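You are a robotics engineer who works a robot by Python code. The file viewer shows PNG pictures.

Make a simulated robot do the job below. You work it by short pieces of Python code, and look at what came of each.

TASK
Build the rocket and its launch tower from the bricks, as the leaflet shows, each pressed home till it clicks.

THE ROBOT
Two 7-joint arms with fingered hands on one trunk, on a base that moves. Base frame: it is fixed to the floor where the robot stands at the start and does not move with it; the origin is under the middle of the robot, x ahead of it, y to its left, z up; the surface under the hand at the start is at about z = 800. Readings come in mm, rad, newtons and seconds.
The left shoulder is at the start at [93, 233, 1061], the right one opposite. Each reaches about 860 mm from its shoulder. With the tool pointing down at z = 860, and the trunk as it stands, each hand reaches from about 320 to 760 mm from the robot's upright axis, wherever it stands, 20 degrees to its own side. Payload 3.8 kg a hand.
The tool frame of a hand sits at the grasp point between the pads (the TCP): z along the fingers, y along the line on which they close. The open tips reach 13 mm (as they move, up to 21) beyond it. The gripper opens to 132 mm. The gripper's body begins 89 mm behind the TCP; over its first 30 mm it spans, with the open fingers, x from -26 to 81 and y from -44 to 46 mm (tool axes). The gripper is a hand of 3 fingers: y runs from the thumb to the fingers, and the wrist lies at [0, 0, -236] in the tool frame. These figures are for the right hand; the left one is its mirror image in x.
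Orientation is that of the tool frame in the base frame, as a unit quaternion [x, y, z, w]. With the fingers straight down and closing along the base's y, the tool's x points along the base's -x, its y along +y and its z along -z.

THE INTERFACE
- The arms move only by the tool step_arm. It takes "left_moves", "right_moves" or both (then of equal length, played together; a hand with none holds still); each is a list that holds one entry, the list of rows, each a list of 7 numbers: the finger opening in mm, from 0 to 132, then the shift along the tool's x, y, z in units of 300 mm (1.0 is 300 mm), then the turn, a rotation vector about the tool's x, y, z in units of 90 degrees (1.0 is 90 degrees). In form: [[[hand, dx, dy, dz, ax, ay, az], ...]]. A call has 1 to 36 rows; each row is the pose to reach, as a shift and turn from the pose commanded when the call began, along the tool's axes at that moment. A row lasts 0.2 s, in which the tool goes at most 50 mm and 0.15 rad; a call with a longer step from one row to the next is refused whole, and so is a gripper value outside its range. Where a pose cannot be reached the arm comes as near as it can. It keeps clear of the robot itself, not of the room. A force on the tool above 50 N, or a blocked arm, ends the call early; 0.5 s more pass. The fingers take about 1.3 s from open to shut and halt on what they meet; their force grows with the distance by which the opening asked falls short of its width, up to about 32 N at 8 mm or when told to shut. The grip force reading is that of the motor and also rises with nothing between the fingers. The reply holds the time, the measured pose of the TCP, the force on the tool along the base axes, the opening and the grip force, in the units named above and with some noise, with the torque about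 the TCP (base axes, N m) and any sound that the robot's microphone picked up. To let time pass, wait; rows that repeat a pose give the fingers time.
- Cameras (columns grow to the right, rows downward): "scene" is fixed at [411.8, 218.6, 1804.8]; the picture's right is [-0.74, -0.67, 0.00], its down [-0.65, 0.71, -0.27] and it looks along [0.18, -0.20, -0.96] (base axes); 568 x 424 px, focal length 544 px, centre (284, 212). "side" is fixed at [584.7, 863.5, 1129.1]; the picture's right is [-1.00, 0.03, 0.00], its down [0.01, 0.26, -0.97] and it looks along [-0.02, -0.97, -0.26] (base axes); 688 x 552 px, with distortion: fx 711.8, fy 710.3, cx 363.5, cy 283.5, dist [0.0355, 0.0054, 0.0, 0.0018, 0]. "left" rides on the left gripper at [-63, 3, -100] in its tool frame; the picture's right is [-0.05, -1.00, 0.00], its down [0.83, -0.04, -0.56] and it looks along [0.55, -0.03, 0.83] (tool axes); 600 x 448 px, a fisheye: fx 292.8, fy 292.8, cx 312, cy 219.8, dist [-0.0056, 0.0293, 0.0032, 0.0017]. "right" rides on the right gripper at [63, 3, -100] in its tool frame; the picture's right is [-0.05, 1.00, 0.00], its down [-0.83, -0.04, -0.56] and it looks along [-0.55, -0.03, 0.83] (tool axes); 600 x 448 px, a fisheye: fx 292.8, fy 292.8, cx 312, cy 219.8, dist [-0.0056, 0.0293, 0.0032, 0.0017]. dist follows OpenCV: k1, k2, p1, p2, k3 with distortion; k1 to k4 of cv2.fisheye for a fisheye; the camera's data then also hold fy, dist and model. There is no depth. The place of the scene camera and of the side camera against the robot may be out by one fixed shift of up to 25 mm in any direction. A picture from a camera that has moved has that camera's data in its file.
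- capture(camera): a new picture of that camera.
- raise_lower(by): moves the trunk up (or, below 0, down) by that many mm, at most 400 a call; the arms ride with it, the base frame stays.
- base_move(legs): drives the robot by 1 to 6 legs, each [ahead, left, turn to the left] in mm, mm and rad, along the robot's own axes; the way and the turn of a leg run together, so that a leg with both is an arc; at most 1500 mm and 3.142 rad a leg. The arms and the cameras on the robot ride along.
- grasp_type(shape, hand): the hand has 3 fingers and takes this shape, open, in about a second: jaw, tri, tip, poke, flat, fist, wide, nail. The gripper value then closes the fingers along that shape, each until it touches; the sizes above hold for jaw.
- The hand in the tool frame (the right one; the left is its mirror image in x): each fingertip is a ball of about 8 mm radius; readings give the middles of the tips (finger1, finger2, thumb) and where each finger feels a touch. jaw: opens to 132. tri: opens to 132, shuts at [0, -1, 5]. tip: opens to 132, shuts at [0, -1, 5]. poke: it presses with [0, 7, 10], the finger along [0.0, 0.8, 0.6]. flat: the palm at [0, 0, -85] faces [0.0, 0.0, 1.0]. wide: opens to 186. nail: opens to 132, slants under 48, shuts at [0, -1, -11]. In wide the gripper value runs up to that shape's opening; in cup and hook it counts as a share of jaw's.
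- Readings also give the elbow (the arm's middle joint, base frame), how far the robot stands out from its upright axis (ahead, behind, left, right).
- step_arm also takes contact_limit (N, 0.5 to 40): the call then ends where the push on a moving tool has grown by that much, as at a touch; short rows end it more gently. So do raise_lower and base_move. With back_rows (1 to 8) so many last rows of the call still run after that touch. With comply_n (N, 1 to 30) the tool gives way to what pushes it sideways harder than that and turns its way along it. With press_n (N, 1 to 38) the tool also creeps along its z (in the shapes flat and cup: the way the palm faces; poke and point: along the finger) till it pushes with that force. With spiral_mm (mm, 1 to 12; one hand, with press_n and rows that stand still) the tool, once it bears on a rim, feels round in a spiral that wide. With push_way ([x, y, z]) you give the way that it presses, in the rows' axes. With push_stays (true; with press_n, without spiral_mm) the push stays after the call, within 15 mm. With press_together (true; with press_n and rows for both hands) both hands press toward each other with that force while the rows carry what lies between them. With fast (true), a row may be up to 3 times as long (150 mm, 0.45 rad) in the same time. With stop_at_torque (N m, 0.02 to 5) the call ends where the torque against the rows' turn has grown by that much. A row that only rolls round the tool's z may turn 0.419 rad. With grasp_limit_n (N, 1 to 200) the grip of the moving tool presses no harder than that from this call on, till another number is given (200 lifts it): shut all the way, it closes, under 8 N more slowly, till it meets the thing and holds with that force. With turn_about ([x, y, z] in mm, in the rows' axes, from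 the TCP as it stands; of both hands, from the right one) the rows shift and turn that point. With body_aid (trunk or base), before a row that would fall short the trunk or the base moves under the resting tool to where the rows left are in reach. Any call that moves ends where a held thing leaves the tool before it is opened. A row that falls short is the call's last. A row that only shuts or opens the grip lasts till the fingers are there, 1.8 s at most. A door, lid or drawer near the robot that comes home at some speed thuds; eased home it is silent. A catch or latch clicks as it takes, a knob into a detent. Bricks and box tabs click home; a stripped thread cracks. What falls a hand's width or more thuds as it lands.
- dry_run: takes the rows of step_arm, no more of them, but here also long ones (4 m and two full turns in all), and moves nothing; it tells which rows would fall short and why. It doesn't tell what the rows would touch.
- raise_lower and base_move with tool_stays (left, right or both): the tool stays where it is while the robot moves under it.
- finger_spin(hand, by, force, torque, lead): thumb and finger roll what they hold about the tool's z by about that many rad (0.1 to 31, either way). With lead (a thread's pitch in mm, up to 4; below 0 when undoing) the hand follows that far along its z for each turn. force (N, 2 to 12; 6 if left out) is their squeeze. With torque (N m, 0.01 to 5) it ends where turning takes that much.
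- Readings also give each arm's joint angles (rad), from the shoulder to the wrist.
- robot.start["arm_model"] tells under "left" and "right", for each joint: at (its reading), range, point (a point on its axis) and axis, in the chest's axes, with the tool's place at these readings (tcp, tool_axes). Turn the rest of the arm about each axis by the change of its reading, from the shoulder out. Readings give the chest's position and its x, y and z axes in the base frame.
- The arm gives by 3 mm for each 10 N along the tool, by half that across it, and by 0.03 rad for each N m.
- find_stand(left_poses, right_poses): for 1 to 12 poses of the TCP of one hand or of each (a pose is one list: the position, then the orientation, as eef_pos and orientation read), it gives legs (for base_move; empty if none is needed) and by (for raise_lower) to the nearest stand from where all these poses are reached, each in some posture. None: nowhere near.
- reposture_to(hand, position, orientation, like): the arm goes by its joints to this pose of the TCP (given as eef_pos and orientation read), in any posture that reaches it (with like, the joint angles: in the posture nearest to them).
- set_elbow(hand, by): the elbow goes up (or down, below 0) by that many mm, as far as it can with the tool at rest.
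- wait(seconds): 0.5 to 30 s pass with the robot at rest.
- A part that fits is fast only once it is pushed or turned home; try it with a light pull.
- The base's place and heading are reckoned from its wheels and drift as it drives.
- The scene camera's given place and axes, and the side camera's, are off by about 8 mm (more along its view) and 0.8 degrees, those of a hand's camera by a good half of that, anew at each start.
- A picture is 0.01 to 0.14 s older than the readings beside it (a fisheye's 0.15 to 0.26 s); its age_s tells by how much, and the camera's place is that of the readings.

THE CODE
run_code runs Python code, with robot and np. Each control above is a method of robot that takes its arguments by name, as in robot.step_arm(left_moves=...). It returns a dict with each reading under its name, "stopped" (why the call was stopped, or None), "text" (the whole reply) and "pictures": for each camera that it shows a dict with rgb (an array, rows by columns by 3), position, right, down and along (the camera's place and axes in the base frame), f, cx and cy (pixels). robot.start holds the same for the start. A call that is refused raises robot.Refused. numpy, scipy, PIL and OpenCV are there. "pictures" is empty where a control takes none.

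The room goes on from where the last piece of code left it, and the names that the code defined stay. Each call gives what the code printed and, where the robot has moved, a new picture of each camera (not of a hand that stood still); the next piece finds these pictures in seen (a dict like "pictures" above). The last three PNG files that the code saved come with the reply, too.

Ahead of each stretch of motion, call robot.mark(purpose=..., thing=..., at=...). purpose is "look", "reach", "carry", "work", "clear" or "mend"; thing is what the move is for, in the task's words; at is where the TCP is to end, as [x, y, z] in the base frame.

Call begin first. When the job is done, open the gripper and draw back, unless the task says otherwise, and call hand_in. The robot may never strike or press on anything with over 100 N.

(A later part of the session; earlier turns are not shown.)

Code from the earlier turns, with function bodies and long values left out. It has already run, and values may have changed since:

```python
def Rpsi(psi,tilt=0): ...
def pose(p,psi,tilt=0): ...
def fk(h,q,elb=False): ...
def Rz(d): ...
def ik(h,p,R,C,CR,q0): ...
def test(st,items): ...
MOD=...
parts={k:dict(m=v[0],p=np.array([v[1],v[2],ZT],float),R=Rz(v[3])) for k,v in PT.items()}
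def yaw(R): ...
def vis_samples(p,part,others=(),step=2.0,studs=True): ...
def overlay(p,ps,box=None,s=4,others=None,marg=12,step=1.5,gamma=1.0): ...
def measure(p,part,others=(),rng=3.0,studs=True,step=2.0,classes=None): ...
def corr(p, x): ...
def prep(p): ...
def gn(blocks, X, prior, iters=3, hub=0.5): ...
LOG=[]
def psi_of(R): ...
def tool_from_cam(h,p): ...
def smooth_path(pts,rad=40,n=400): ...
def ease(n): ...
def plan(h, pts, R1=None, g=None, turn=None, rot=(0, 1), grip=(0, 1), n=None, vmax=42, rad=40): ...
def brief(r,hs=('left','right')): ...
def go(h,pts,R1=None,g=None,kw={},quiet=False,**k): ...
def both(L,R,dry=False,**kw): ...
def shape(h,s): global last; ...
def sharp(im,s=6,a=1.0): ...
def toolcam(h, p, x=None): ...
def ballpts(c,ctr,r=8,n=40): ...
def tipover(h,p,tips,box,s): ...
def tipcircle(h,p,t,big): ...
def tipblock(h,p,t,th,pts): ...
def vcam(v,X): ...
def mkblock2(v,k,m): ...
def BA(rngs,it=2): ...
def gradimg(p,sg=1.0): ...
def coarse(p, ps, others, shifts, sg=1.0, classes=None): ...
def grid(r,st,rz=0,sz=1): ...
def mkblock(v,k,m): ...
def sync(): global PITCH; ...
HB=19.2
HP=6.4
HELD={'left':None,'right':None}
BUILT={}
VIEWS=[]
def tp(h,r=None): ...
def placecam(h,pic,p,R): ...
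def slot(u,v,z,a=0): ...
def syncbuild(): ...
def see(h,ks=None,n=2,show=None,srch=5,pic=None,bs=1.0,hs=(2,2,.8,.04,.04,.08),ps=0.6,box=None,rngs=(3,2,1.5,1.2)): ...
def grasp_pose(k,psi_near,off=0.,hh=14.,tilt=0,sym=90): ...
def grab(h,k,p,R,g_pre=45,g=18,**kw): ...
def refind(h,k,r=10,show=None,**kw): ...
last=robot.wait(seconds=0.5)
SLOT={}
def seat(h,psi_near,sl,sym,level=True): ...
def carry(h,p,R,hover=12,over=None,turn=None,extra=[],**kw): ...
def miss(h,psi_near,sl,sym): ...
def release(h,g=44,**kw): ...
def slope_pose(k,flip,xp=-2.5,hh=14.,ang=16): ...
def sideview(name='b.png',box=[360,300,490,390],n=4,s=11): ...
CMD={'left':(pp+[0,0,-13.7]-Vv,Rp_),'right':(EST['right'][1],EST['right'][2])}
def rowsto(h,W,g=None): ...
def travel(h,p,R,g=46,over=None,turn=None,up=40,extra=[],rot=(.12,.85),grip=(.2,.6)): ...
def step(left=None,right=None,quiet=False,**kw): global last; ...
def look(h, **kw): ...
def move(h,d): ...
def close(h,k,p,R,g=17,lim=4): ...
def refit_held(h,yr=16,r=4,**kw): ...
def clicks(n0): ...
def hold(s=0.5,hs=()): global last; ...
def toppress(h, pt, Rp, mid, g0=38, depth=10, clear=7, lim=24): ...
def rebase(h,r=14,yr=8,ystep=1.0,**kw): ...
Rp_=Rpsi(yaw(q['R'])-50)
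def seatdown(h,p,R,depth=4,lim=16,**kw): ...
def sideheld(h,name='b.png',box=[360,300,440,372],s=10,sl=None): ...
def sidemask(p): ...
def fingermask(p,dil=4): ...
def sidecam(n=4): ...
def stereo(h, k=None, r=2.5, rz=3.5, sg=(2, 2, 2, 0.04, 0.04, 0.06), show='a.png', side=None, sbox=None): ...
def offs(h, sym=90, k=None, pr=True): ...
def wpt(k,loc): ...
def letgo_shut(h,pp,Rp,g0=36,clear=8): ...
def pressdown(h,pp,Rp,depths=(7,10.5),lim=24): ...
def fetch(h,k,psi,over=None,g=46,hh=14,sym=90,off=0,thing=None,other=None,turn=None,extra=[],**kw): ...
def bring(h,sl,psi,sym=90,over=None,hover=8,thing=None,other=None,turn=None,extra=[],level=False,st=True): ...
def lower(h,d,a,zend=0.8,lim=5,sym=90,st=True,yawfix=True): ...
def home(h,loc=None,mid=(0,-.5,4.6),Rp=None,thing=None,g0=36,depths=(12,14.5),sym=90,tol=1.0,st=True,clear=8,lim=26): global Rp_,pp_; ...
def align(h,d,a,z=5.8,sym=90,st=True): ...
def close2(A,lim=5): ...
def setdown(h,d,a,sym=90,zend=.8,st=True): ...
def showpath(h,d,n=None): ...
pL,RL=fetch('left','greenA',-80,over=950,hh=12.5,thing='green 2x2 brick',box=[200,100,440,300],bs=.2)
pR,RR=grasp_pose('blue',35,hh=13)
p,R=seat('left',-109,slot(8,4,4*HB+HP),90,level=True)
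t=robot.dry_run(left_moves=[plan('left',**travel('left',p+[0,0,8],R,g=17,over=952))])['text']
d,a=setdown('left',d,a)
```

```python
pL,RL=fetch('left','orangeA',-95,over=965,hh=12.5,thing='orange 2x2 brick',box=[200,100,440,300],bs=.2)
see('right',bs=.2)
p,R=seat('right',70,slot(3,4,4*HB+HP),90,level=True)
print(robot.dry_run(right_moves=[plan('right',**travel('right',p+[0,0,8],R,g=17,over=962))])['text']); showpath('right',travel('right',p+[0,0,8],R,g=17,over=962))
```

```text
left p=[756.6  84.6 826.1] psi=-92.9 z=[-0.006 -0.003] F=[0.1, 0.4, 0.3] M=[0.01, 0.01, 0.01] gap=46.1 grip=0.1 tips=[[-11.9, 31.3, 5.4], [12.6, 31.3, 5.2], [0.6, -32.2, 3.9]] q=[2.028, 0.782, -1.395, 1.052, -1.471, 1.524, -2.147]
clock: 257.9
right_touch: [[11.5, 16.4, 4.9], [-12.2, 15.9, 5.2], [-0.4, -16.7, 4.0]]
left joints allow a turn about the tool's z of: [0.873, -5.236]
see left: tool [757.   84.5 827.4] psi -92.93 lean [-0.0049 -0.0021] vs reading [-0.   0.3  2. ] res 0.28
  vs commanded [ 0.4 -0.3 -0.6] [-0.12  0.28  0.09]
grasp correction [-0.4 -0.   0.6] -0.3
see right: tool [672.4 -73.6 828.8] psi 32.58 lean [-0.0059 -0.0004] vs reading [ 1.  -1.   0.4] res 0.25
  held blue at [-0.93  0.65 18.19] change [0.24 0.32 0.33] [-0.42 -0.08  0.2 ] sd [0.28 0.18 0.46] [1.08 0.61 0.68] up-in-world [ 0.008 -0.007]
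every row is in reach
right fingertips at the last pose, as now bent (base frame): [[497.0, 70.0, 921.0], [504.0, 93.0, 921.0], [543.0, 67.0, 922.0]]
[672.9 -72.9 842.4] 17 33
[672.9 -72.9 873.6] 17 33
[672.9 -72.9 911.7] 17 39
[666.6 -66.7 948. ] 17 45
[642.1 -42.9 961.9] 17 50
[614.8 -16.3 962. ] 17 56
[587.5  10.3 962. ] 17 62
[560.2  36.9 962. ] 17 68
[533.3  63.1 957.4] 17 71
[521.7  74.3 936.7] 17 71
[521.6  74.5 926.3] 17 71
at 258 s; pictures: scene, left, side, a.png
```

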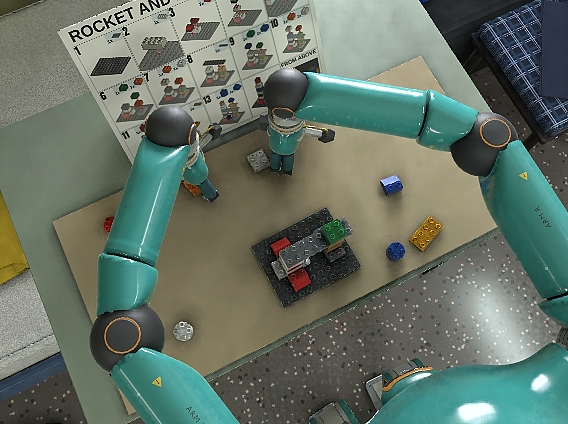

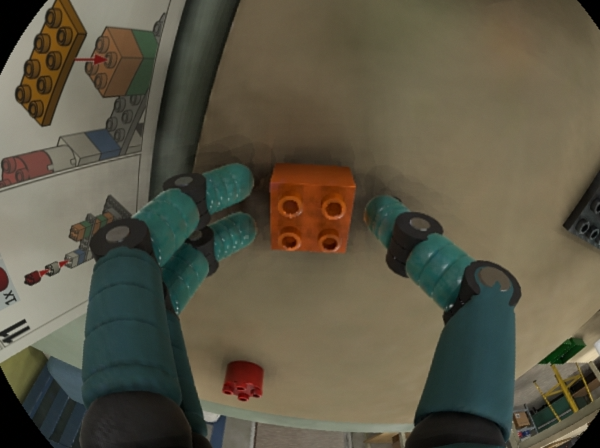

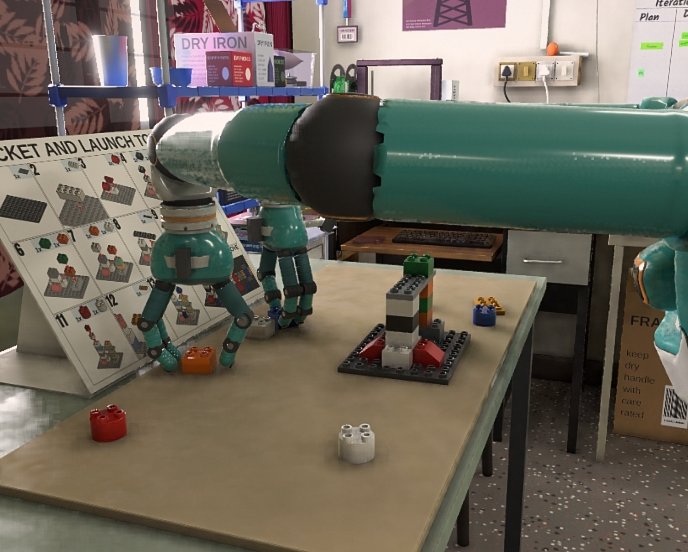

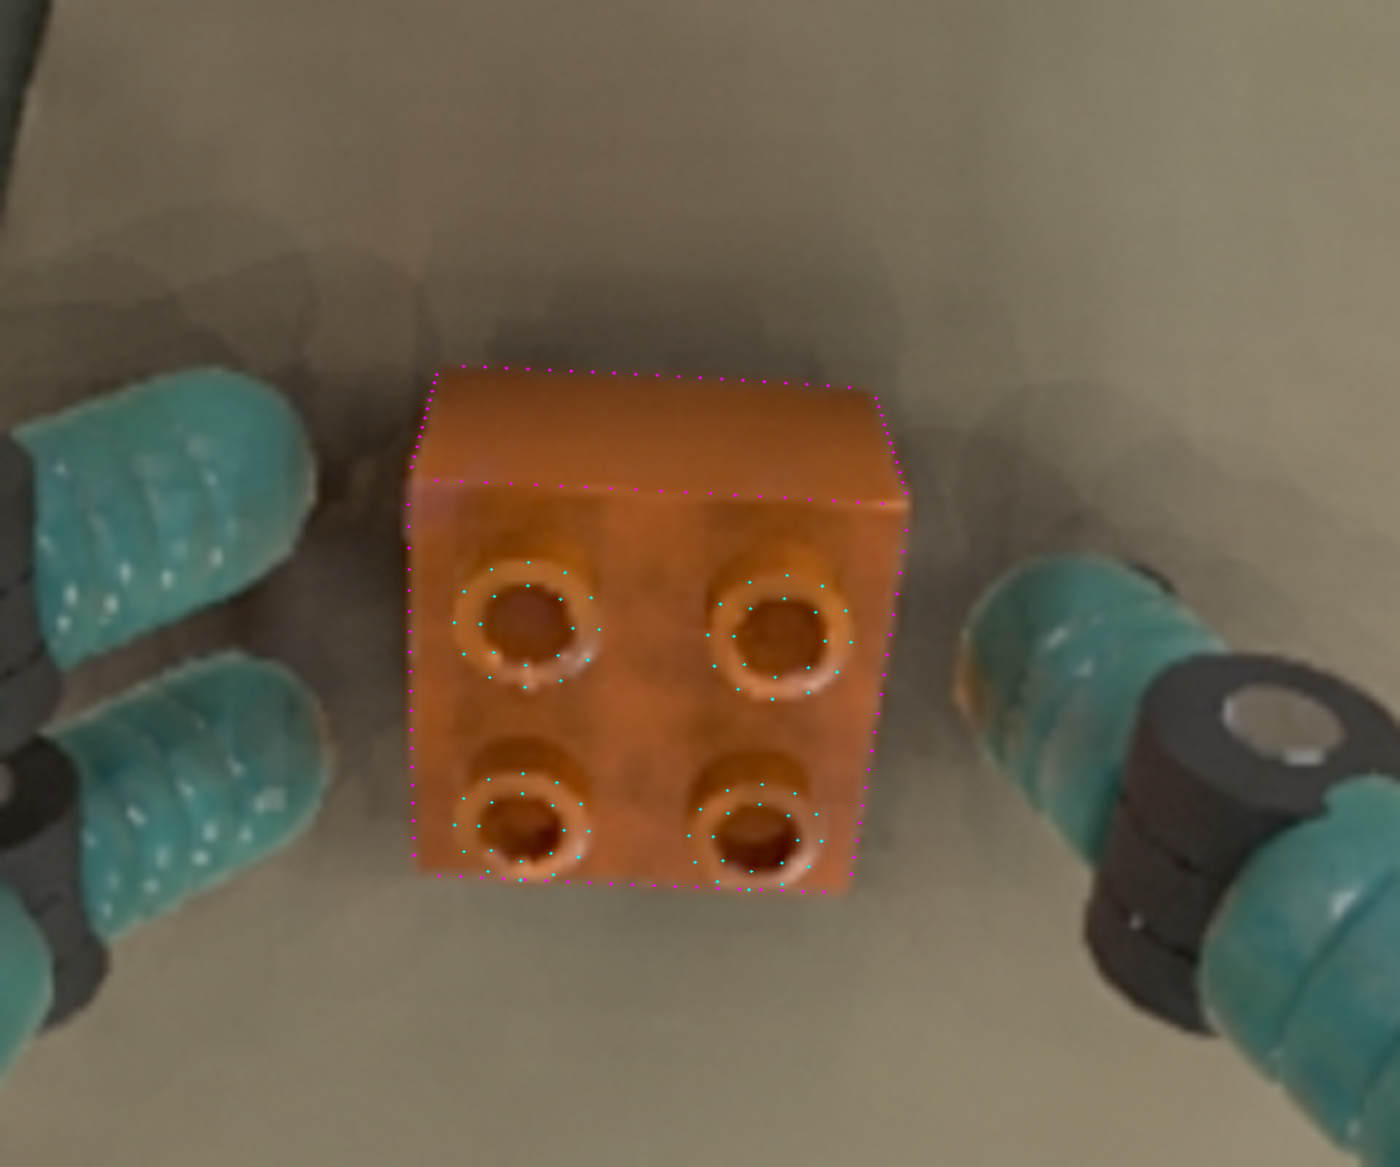

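```python
h='right'; p,R=seat(h,70,slot(3,4,4*HB+HP),90,level=True)
robot.mark(purpose='carry',thing='blue 2x2 brick',at=[float(v) for v in p])
rr=plan(h,**travel(h,p+[0,0,8],R,g=17,over=962)); q=parts['orangeA']; pc,Rc=CMD['left']
step(left=[[17,0,0,0,0,0,0]]*len(rr),right=rr,grasp_limit_n=5)
HELD['left']=('orangeA',Rc.T@(q['p']-pc),Rc.T@q['R'])
hold(.6); see('left',bs=.2); look(h); stereo(h); d,a=offs(h)
```

```text
left p=[756.6  84.5 826.6] psi=-92.9 z=[-0.006 -0.003] F=[-0.4, -0.7, 0.0] M=[-0.01, -0.03, -0.03] gap=27.3 grip=4.8 tips=[[-12.1, 21.5, 5.6], [11.9, 22.5, 4.9], [0.2, -22.5, 4.3]] q=[2.054, 0.789, -1.431, 1.058, -1.44, 1.511, -2.147]
right p=[520.5  74.4 927. ] psi=70.9 z=[-0.001  0.002] F=[0.1, 0.2, 0.7] M=[-0.03, 0.01, 0.04] gap=27.8 grip=4.7 tips=[[11.8, 20.8, 4.7], [-11.1, 22.0, 4.3], [0.0, -23.3, 4.0]] q=[2.218, 0.613, -1.208, 1.702, 1.78, -1.689, -1.538]
clock: 260.9
left_touch: [[-11.6, 13.9, 6.5], [13.0, 14.6, 5.0], [-0.3, -16.0, 4.7]]
right_touch: [[12.3, 15.5, 5.3], [-12.0, 15.9, 4.8], [0.4, -16.0, 4.3]]
left joints allow a turn about the tool's z of: [0.873, -5.236]
right joints allow a turn about the tool's z of: [4.887, -1.396]
see left: tool [757.1  84.3 827.4] psi -92.91 lean [-0.0046 -0.0014] vs reading [-0.   0.1  2. ] res 0.27
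  held orangeA at [ 0.03 -0.87 16.8 ] change [-0.05 -0.02 -0.05] [0.28 0.03 0.72] sd [0.26 0.12 0.38] [0.81 0.59 0.54] up-in-world [ 0.005 -0.001]
see right: tool [521.1  75.1 925.9] psi 70.92 lean [-0.0039  0.0035] vs reading [ 0.5  0.8 -1.2] res 0.27
  base [ 510.82   45.69 -108.93] moved [-0.15  0.23 -0.08]
  held blue at [-1.05  0.57 18.51] change [-0.29 -0.05  0.31] [ 0.14  0.73 -0.2 ] sd [0.26 0.14 0.42] [0.9  0.58 0.63] up-in-world [0.011 0.005]
  vs commanded [-0.5  0.5 -0.4] [ 0.2   0.22 -0.23]
  stereo: in hand [-0.53  0.52 17.33] points [141, 165] sd [0.12 0.12 0.15] [0.5 0.6 0.5]
blue: off u 0.18 v -0.41 z 8.44 yaw -0.24 tilt [0.2 0.1]
at 262 s; pictures: scene, right, left, side, a.png
```

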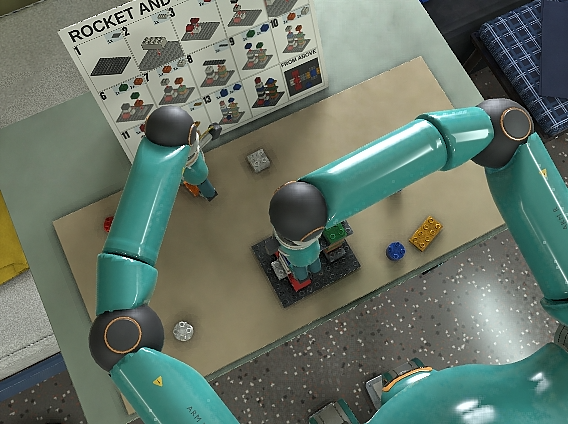

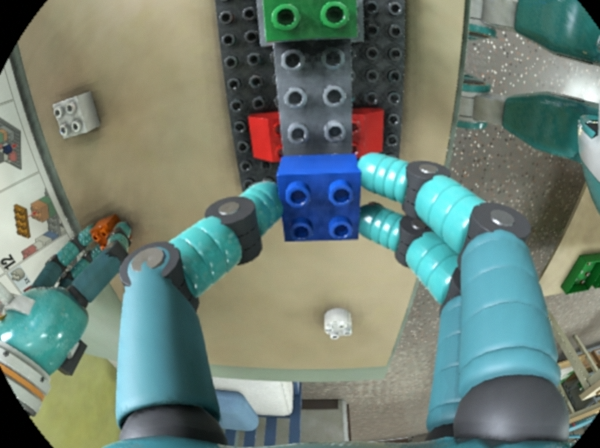

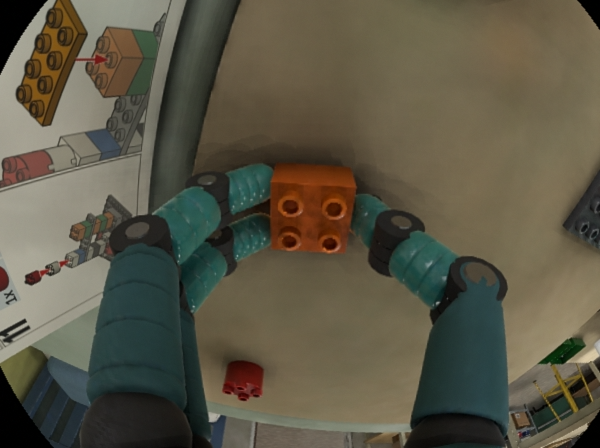

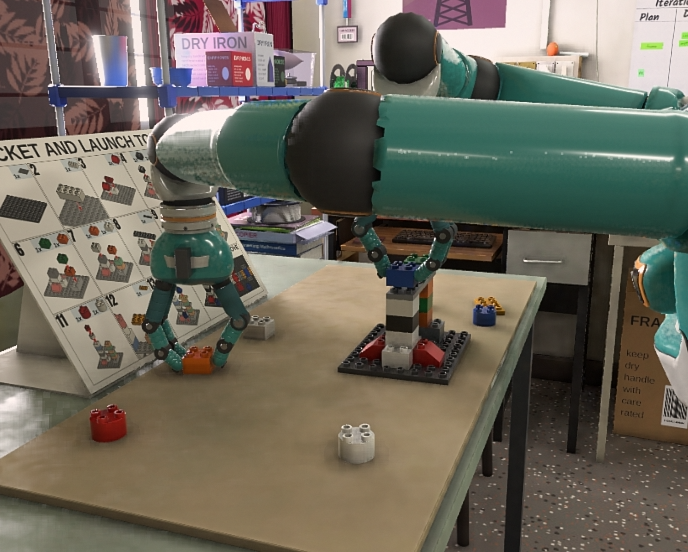

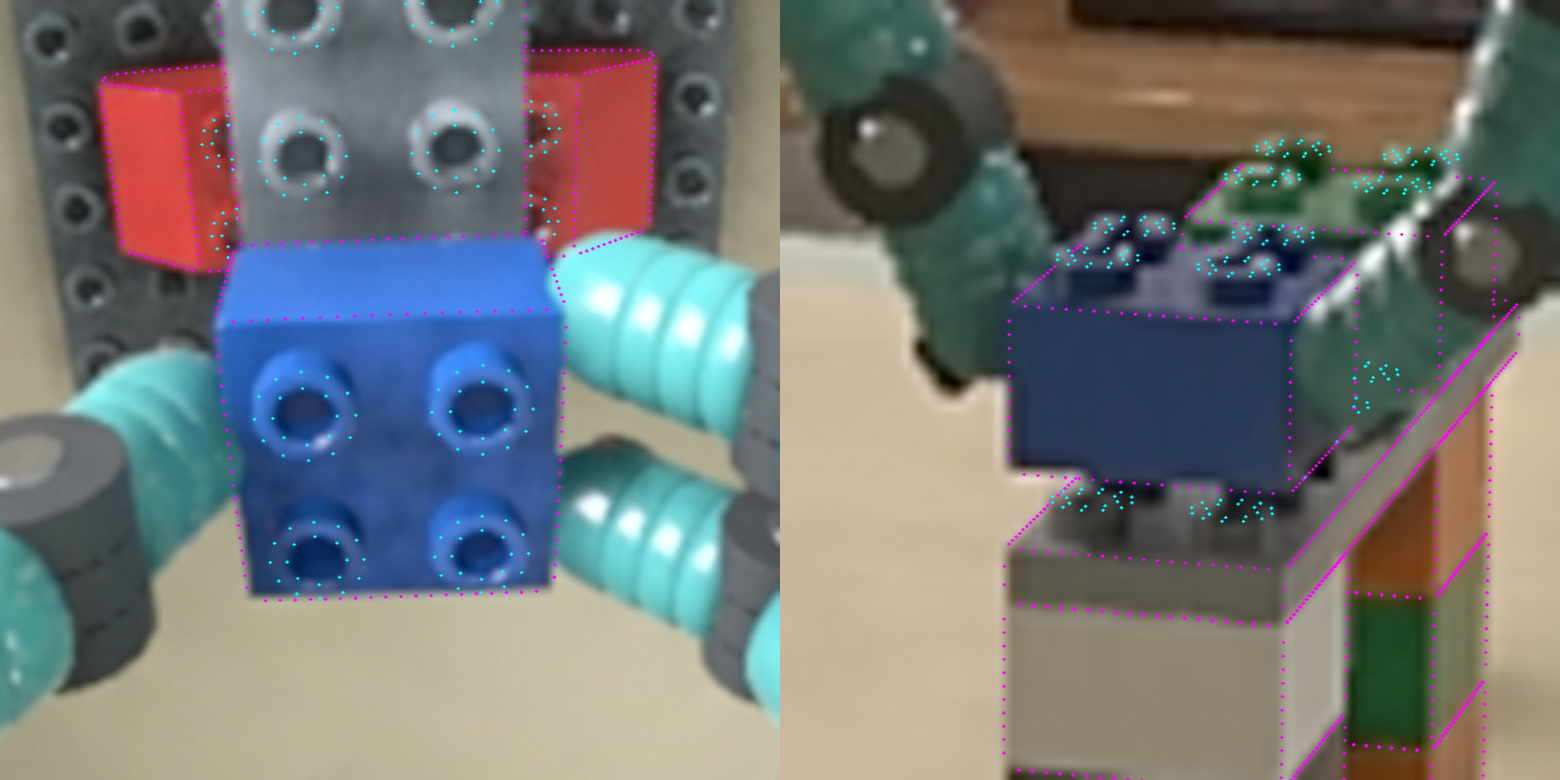

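```python
d,a=setdown('right',d,a)
if np.linalg.norm(d[:2])<.75 and abs(a)<1.5: home('right',thing='blue 2x2 brick')
```

```text
right p=[521.2  75.  920.1] psi=70.9 z=[-0.001  0.002] F=[-0.4, -0.4, 4.2] M=[-0.02, 0.02, 0.01] gap=27.8 grip=5.2 tips=[[11.8, 20.8, 4.7], [-11.1, 22.0, 4.3], [0.0, -23.3, 4.0]] q=[2.218, 0.616, -1.23, 1.707, 1.778, -1.665, -1.541]
clock: 263.3
left_touch: [[-11.5, 15.2, 6.1], [12.5, 15.1, 4.5], [-0.3, -15.3, 4.3]]
right_touch: [[11.3, 16.4, 4.4], [-12.0, 16.0, 5.3], [-0.1, -15.9, 3.7]]
right joints allow a turn about the tool's z of: [4.887, -1.396]
right p=[521.1  75.  920. ] psi=70.9 z=[0. 0.] F=[-0.5, -0.9, 4.1] M=[0.01, 0.01, 0.0] gap=27.8 grip=5.5 tips=[[11.8, 20.8, 4.7], [-11.1, 22.0, 4.3], [0.0, -23.3, 4.0]] q=[2.218, 0.616, -1.23, 1.707, 1.777, -1.665, -1.541]
clock: 263.8
left_mean force: [0.17, 0.29, -0.22]
left_touch: [[-10.9, 15.5, 6.0], [11.8, 15.1, 4.9], [0.2, -16.6, 4.0]]
right_mean force: [0.02, -0.31, 4.12]
right_touch: [[11.6, 16.2, 4.9], [-12.7, 16.6, 5.3], [-0.6, -16.1, 3.7]]
see right: tool [521.   75.3 920. ] psi 70.93 lean [-0.0023  0.0028] vs reading [0.7 0.1 0.4] res 0.30
  base [ 510.39   45.68 -108.92] moved [-0.43 -0.01  0.01]
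  held blue at [-0.9   0.55 17.76] change [-0.57 -0.01  0.42] [-0.18  0.89 -0.51] sd [0.25 0.14 0.41] [0.9  0.58 0.64] up-in-world [0.008 0.011]
  stereo: in hand [-1.5   0.49 18.96] points [140, 123] sd [0.12 0.13 0.19] [0.5 0.7 0.5]
blue: off u -1.10 v -0.13 z 0.90 yaw 0.37 tilt [-0.9  0.3]
at 264 s; pictures: scene, right, side, a.png
```

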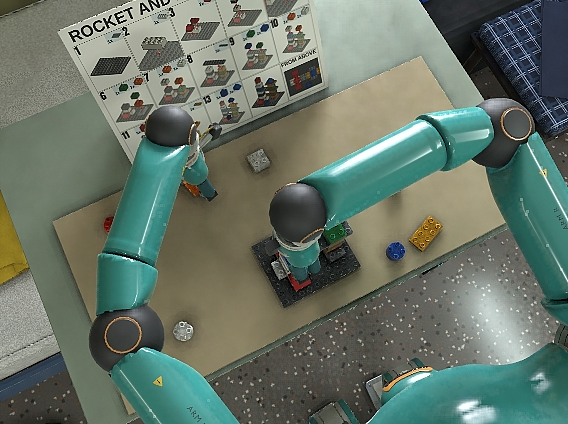

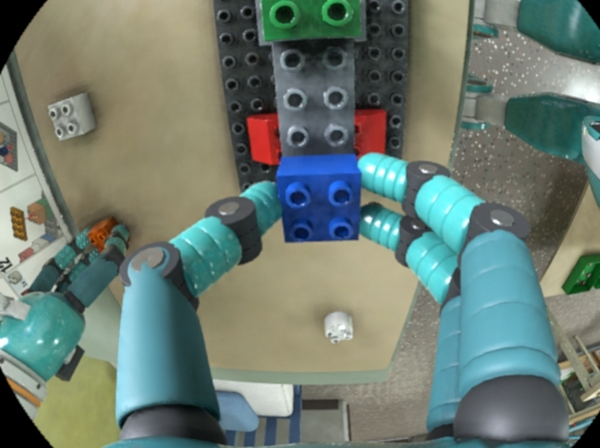

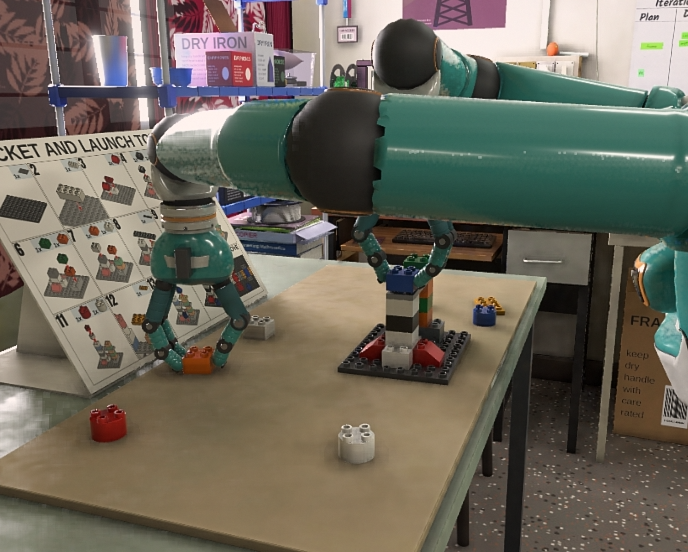

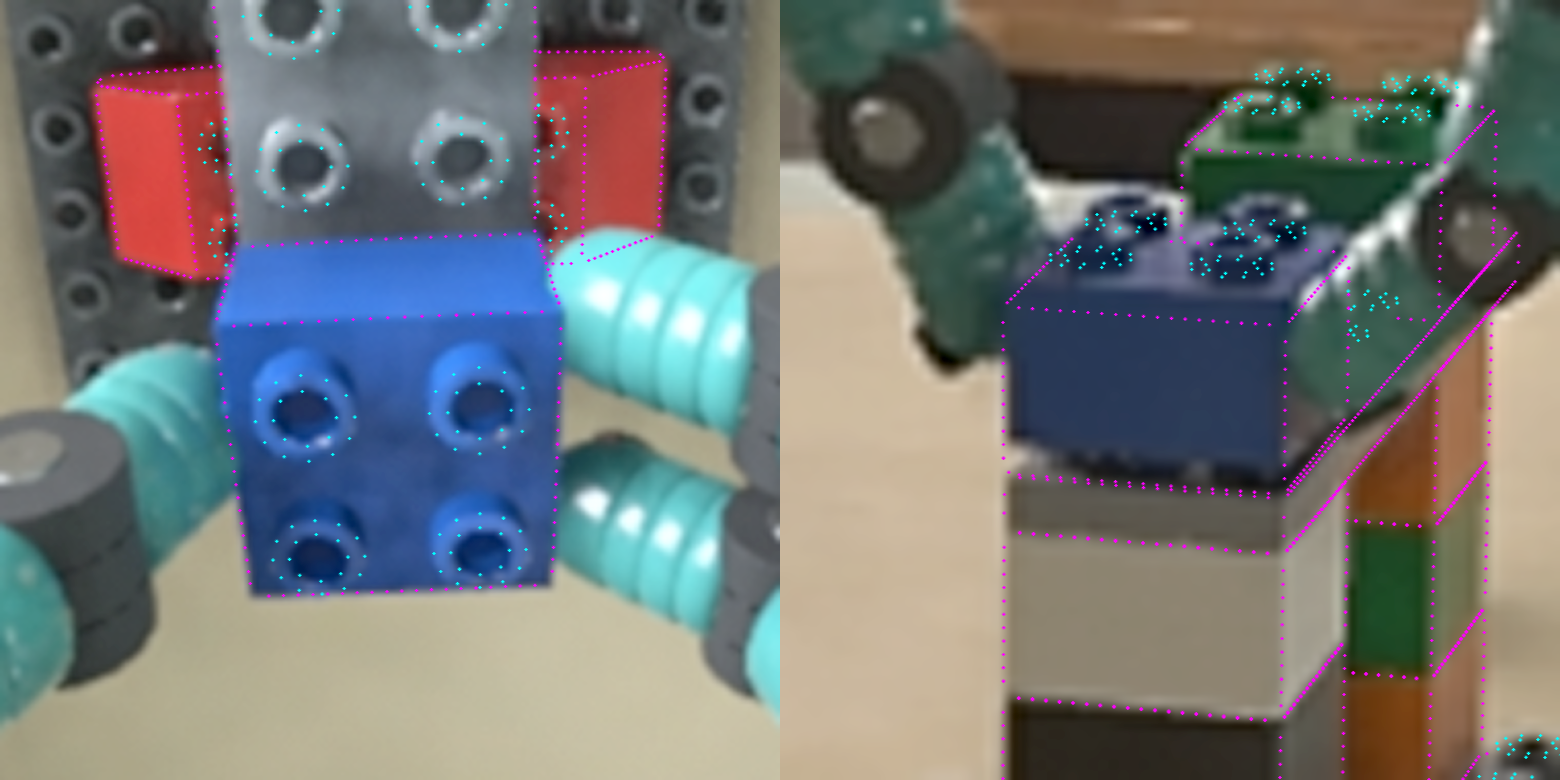

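```python
q=parts['blue']; Uu=parts['base']['R']@[1,0,0]; q['p']=q['p']+[0,0,2.5]+1.3*Uu
stereo('right',r=1.2,rz=.8); d,a=offs('right')
_stereo=stereo
def stereo(h,k=None,r=2.5,rz=3.5,**kw):
    # a part that rests on studs is known to stand about 3.4 mm proud
    if REST[0]:
        kk=k or HELD[h][0]; q=parts[kk]; b=parts['base']; dz=(b['p']+b['R']@SLOT[h][0])[2]+3.4-q['p'][2]
        c=VIEWS[-1]['cam']['position']; ray=q['p']+[0,0,15]-c; q['p']=q['p']+ray*dz/ray[2]; r,rz=1.6,.8
    return _stereo(h,k,r=r,rz=rz,**kw)
REST=[False]
def lower(h,d,a,zend=0.8,lim=5,sym=90,st=True,yawfix=True):
    p0,R0=CMD[h]; k=HELD[h][0]; R=Rz(-a)@R0 if (yawfix and abs(a)>.5) else R0
    ph=HELD[h][1]; ps=p0+R0@ph-d-R@ph
    zs=[z for z in (d[2]-.3,6,5,4,3,2,1,0,-1) if z<=d[2]-.29 and z>zend+.4]+[zend]
    step(**{h:rowsto(h,[(ps+[0,0,z],R) for z in zs])},contact_limit=lim,quiet=True)
    hold(.5,hs=[h]); see(h)
    if st:
        REST[0]=True
        try: stereo(h)
        finally: REST[0]=False
    return offs(h,sym)
def home(h,loc=None,mid=(0,-.5,4.6),Rp=None,thing=None,g0=36,depths=(12,14.5),sym=90,tol=1.0,st=True,clear=8,lim=26):
    global pp_,Rp_
    k=HELD[h][0]; BUILT[k]=SLOT[h]; HELD[h]=None; syncbuild()
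    Rp=Rpsi(psi_of(CMD[h][1])) if Rp is None else Rp
    loc=[0,0,MOD[parts[k]['m']].h+4.2] if loc is None else loc
    pp=wpt(k,loc)+[0,0,8]-Rp@np.array(mid,float)
    robot.mark(purpose='work',thing=thing or k,at=[float(v) for v in pp])
    r=letgo_shut(h,pp,Rp,g0=g0,clear=clear); brief(r,[h])
    look(h); Rp=CMD[h][1]; pp=wpt(k,loc)+[0,0,8]-Rp@np.array(mid,float); pp_,Rp_=pp,Rp
    parts[k]['p']=parts[k]['p']+[0,0,3.4]
    if st:
        stereo(h,k,rz=.8,show='a.png'); d,a=offs(h,sym,k=k); syncbuild()
        if np.linalg.norm(d[:2])>tol or abs(a)>2.5: print('NOT ALIGNED, no press'); return None
    syncbuild()
    c=pressdown(h,pp,Rp,depths=depths,lim=lim)
    see(h)
    if st: stereo(h,k,show='b.png'); offs(h,sym,k=k); syncbuild()
    return c
if np.linalg.norm(d[:2])<.75 and abs(a)<1.5: home('right',thing='blue 2x2 brick')
```

```text
stereo: in hand [-0.27  0.57 16.7 ] points [142, 140] sd [0.12 0.13 0.16] [0.6 0.6 0.5]
blue: off u 0.14 v -0.21 z 3.17 yaw -0.13 tilt [-0.8  0. ]
right p=[521.1  75.3 944.1] psi=71.0 z=[ 0.005 -0.004] F=[0.3, -0.2, 0.9] M=[-0.02, -0.01, 0.03] gap=0.0 grip=15.1 tips=[[10.9, 5.0, 4.9], [-12.1, 5.1, 5.2], [-0.1, -3.1, 3.2]] q=[2.255, 0.616, -1.203, 1.688, 1.806, -1.705, -1.541]
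clock: 267.9
left_touch: [[-10.9, 14.9, 6.1], [13.0, 15.1, 4.6], [0.4, -15.7, 4.3]]
right joints allow a turn about the tool's z of: [4.887, -1.396]
see right: tool [519.9  76.  943.5] psi 71.00 lean [ 0.003 -0.003] vs reading [ 0.1  0.1 -0.7] res 0.30
  base [ 510.49   45.43 -108.91] moved [ 0.1  -0.25  0.01]
  vs commanded [-0.3 -0.  -0.5] [-0.17 -0.17  0.08]
points [77, 175] sd [0.11 0.13 0.17] [0.6 0.7 0.5]
blue: off u -0.13 v -0.12 z 3.36 yaw -0.00 tilt [-0.3  0.2]
right p=[521.3  74.7 932.9] psi=70.9 z=[ 0.011 -0.002] F=[1.1, 0.0, 15.2] M=[-0.03, 0.04, 0.02] gap=0.0 grip=15.1 tips=[[11.8, 2.2, 2.9], [-12.4, 1.2, 2.7], [0.2, -2.2, 2.1]] q=[2.232, 0.614, -1.21, 1.702, 1.782, -1.688, -1.534]
clock: 270.0
left_touch: [[-10.9, 15.4, 5.7], [12.2, 14.6, 5.6], [-0.1, -16.6, 4.3]]
right joints allow a turn about the tool's z of: [4.887, -1.396]
heard: click
CLICKS [' click']
see right: tool [520.9  76.2 932.5] psi 70.90 lean [0.0082 0.0009] vs reading [ 0.4  0.8 -0.1] res 0.29
  base [ 510.54   45.28 -108.92] moved [ 0.06 -0.15 -0.01]
points [72, 144] sd [0.11 0.13 0.2 ] [0.7 0.7 0.5]
blue: off u -0.18 v -0.08 z 0.15 yaw -0.11 tilt [-0.3 -0.6]
at 270 s; pictures: scene, right, side, a.png, b.png
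```

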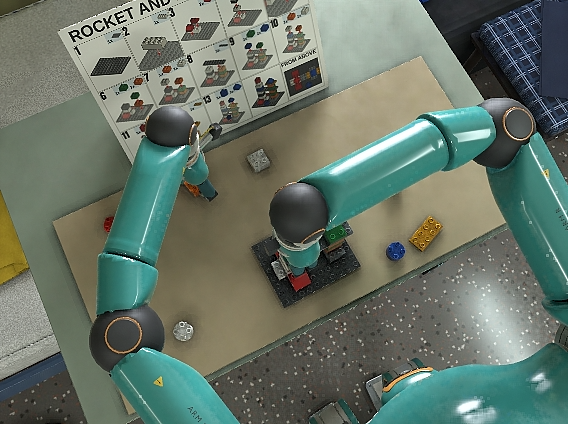

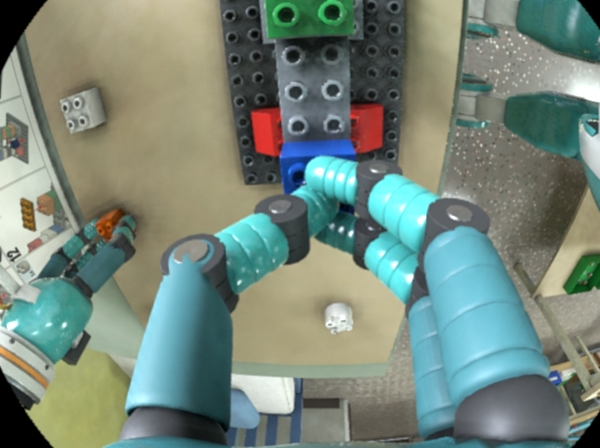

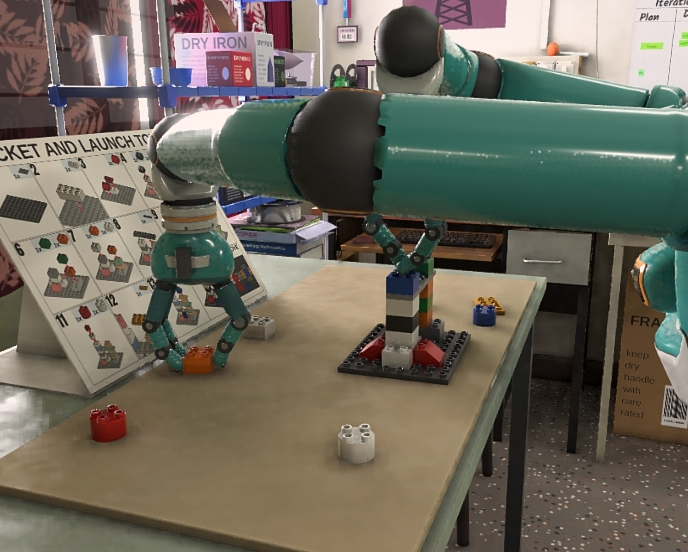

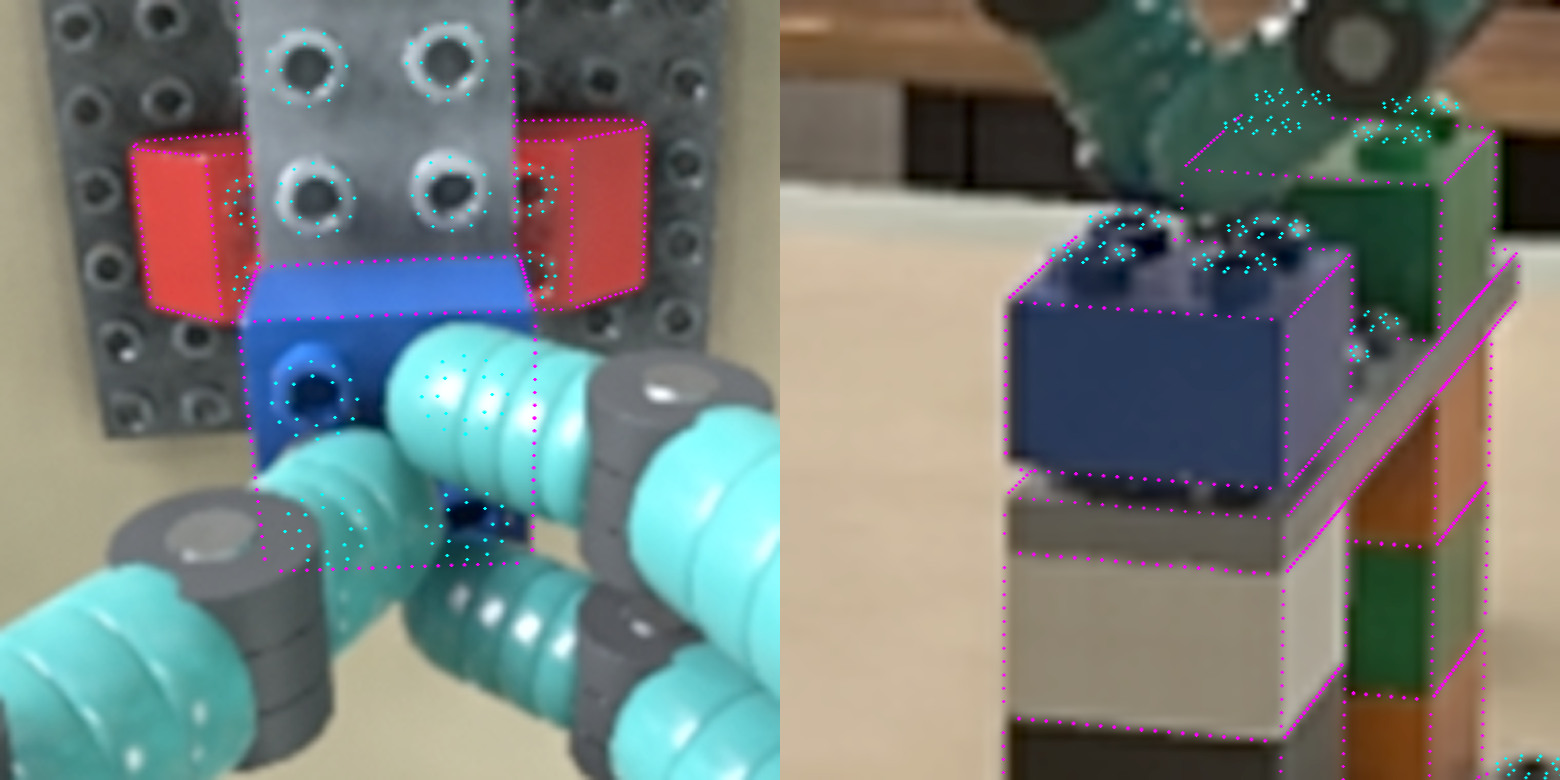

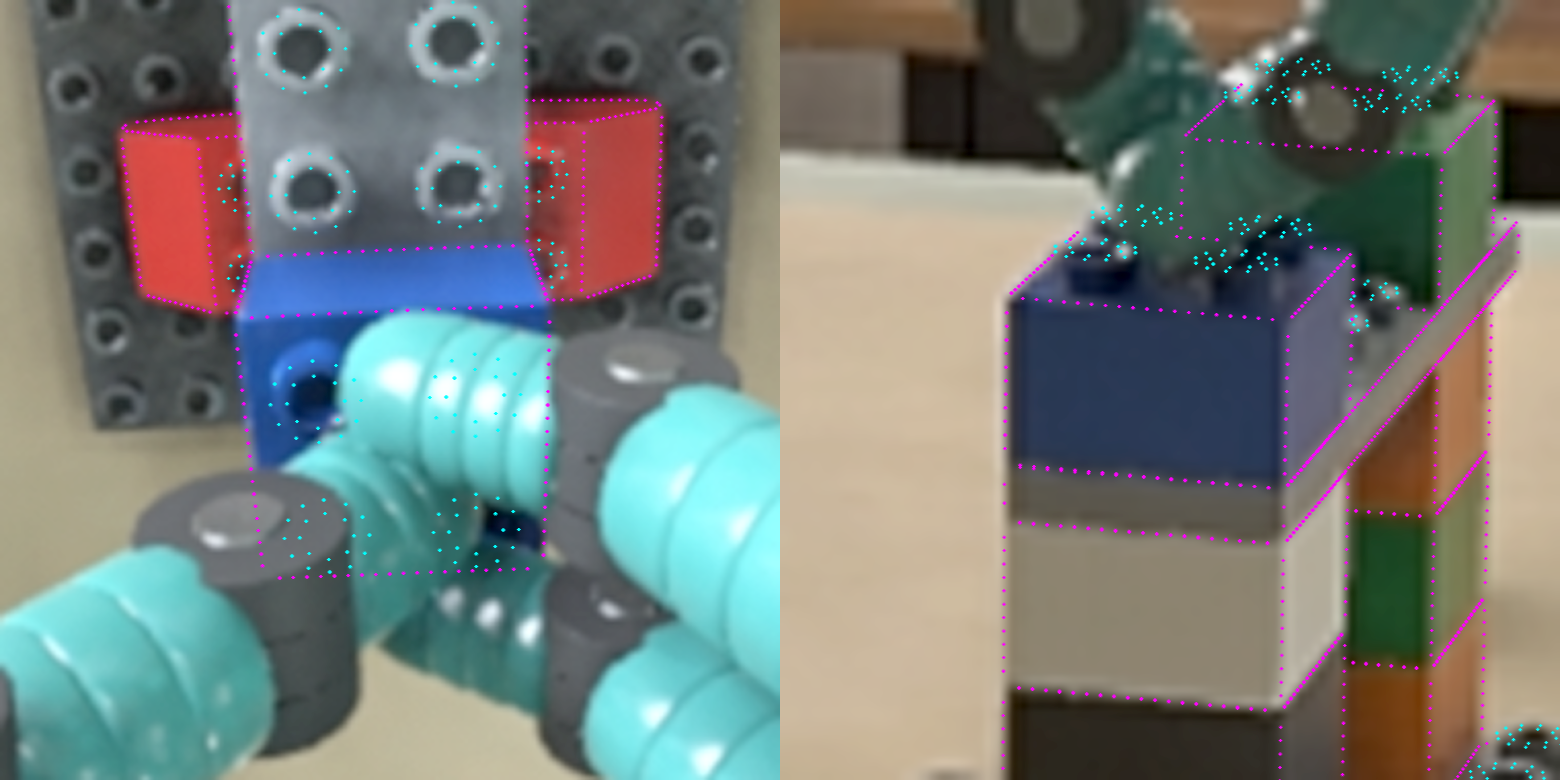

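```python
see('left',bs=.2)
q=parts['yellow']; print(q['p'],yaw(q['R']))
RH=Rpsi(yaw(q['R'])+180); pH=q['p']+[0,0,80]
dR=travel('right',pH,RH,g=132,over=968,grip=(.3,.95))
p,R=seat('left',-109,slot(8,4,5*HB+HP),90,level=True)
dLL=travel('left',p+[0,0,8],R,g=17,over=975)
n=max(len(plan('left',**dLL)),len(plan('right',**dR)))
t=robot.dry_run(left_moves=[plan('left',**dict(dLL,n=n))],right_moves=[plan('right',**dict(dR,n=n))])['text']; print(t)
if 'every row' in t: d,a=bring('left',slot(8,4,5*HB+HP),-109,over=975,thing='orange 2x2 brick',level=True,other=dR)
```

```text
see left: tool [756.7  84.7 827.5] psi -92.90 lean [-0.0043 -0.0013] vs reading [-0.2  0.1  2.5] res 0.27
  held orangeA at [ 1.000e-02 -9.000e-01  1.682e+01] change [-0.   -0.01  0.02] [ 0.12 -0.09 -0.03] sd [0.26 0.13 0.37] [0.81 0.59 0.54] up-in-world [ 0.006 -0.   ]
[ 375.3320125  -138.39725652  810.5       ] -88.94322993956162
every row is in reach
left fingertips at the last pose, as now bent (base frame): [[511.0, -17.0, 936.0], [520.0, 5.0, 937.0], [473.0, 8.0, 938.0]]
right fingertips at the last pose, as now bent (base frame): [[375.0, -151.0, 889.0], [374.0, -127.0, 889.0], [379.0, -139.0, 890.0]]
left p=[ 4.956e+02 -4.000e-01  9.407e+02] psi=-107.8 z=[-0.    -0.003] F=[0.3, -0.3, 0.4] M=[0.0, 0.01, 0.03] gap=26.7 grip=4.9 tips=[[-10.8, 20.9, 5.0], [11.8, 21.1, 4.9], [-0.1, -24.2, 5.1]] q=[2.309, 0.717, -1.304, 1.761, -1.265, 1.613, -1.555]
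right p=[ 376.8 -138.3  892.3] psi=91.3 z=[ 0. -0.] F=[0.1, 0.2, 0.0] M=[0.0, 0.05, 0.01] gap=116.1 grip=0.1 tips=[[12.3, 69.2, 6.0], [-11.7, 69.9, 5.2], [0.6, -71.9, 4.0]] q=[1.855, 1.433, -0.998, 2.391, 1.84, -1.637, -2.072]
clock: 272.9
left_touch: [[-11.1, 15.7, 4.5], [12.2, 14.7, 4.4], [-0.3, -16.8, 4.3]]
left joints allow a turn about the tool's z of: [1.396, -4.887]
right joints allow a turn about the tool's z of: [5.061, -0.873]
see left: tool [4.944e+02 1.000e-01 9.433e+02] psi -107.83 lean [ 0.0007 -0.003 ] vs reading [-1.2  0.3  1.9] res 0.27
  base [ 510.89   45.3  -108.73] moved [0.35 0.01 0.19]
  held orangeA at [-0.19 -1.36 16.98] change [-0.14 -0.7   0.14] [-1.19 -0.27 -0.29] sd [0.23 0.13 0.36] [0.79 0.53 0.54] up-in-world [-0.017  0.012]
  vs commanded [-1.5  0.3 -0.8] [-0.17 -0.04  0.21]
  stereo: in hand [-0.37 -1.23 16.65] points [173, 171] sd [0.08 0.12 0.15] [0.4 0.5 0.4]
orangeA: off u 0.71 v -2.33 z 7.36 yaw 0.24 tilt [-0.3 -1.6]
at 274 s; pictures: scene, right, left, side, a.png
```

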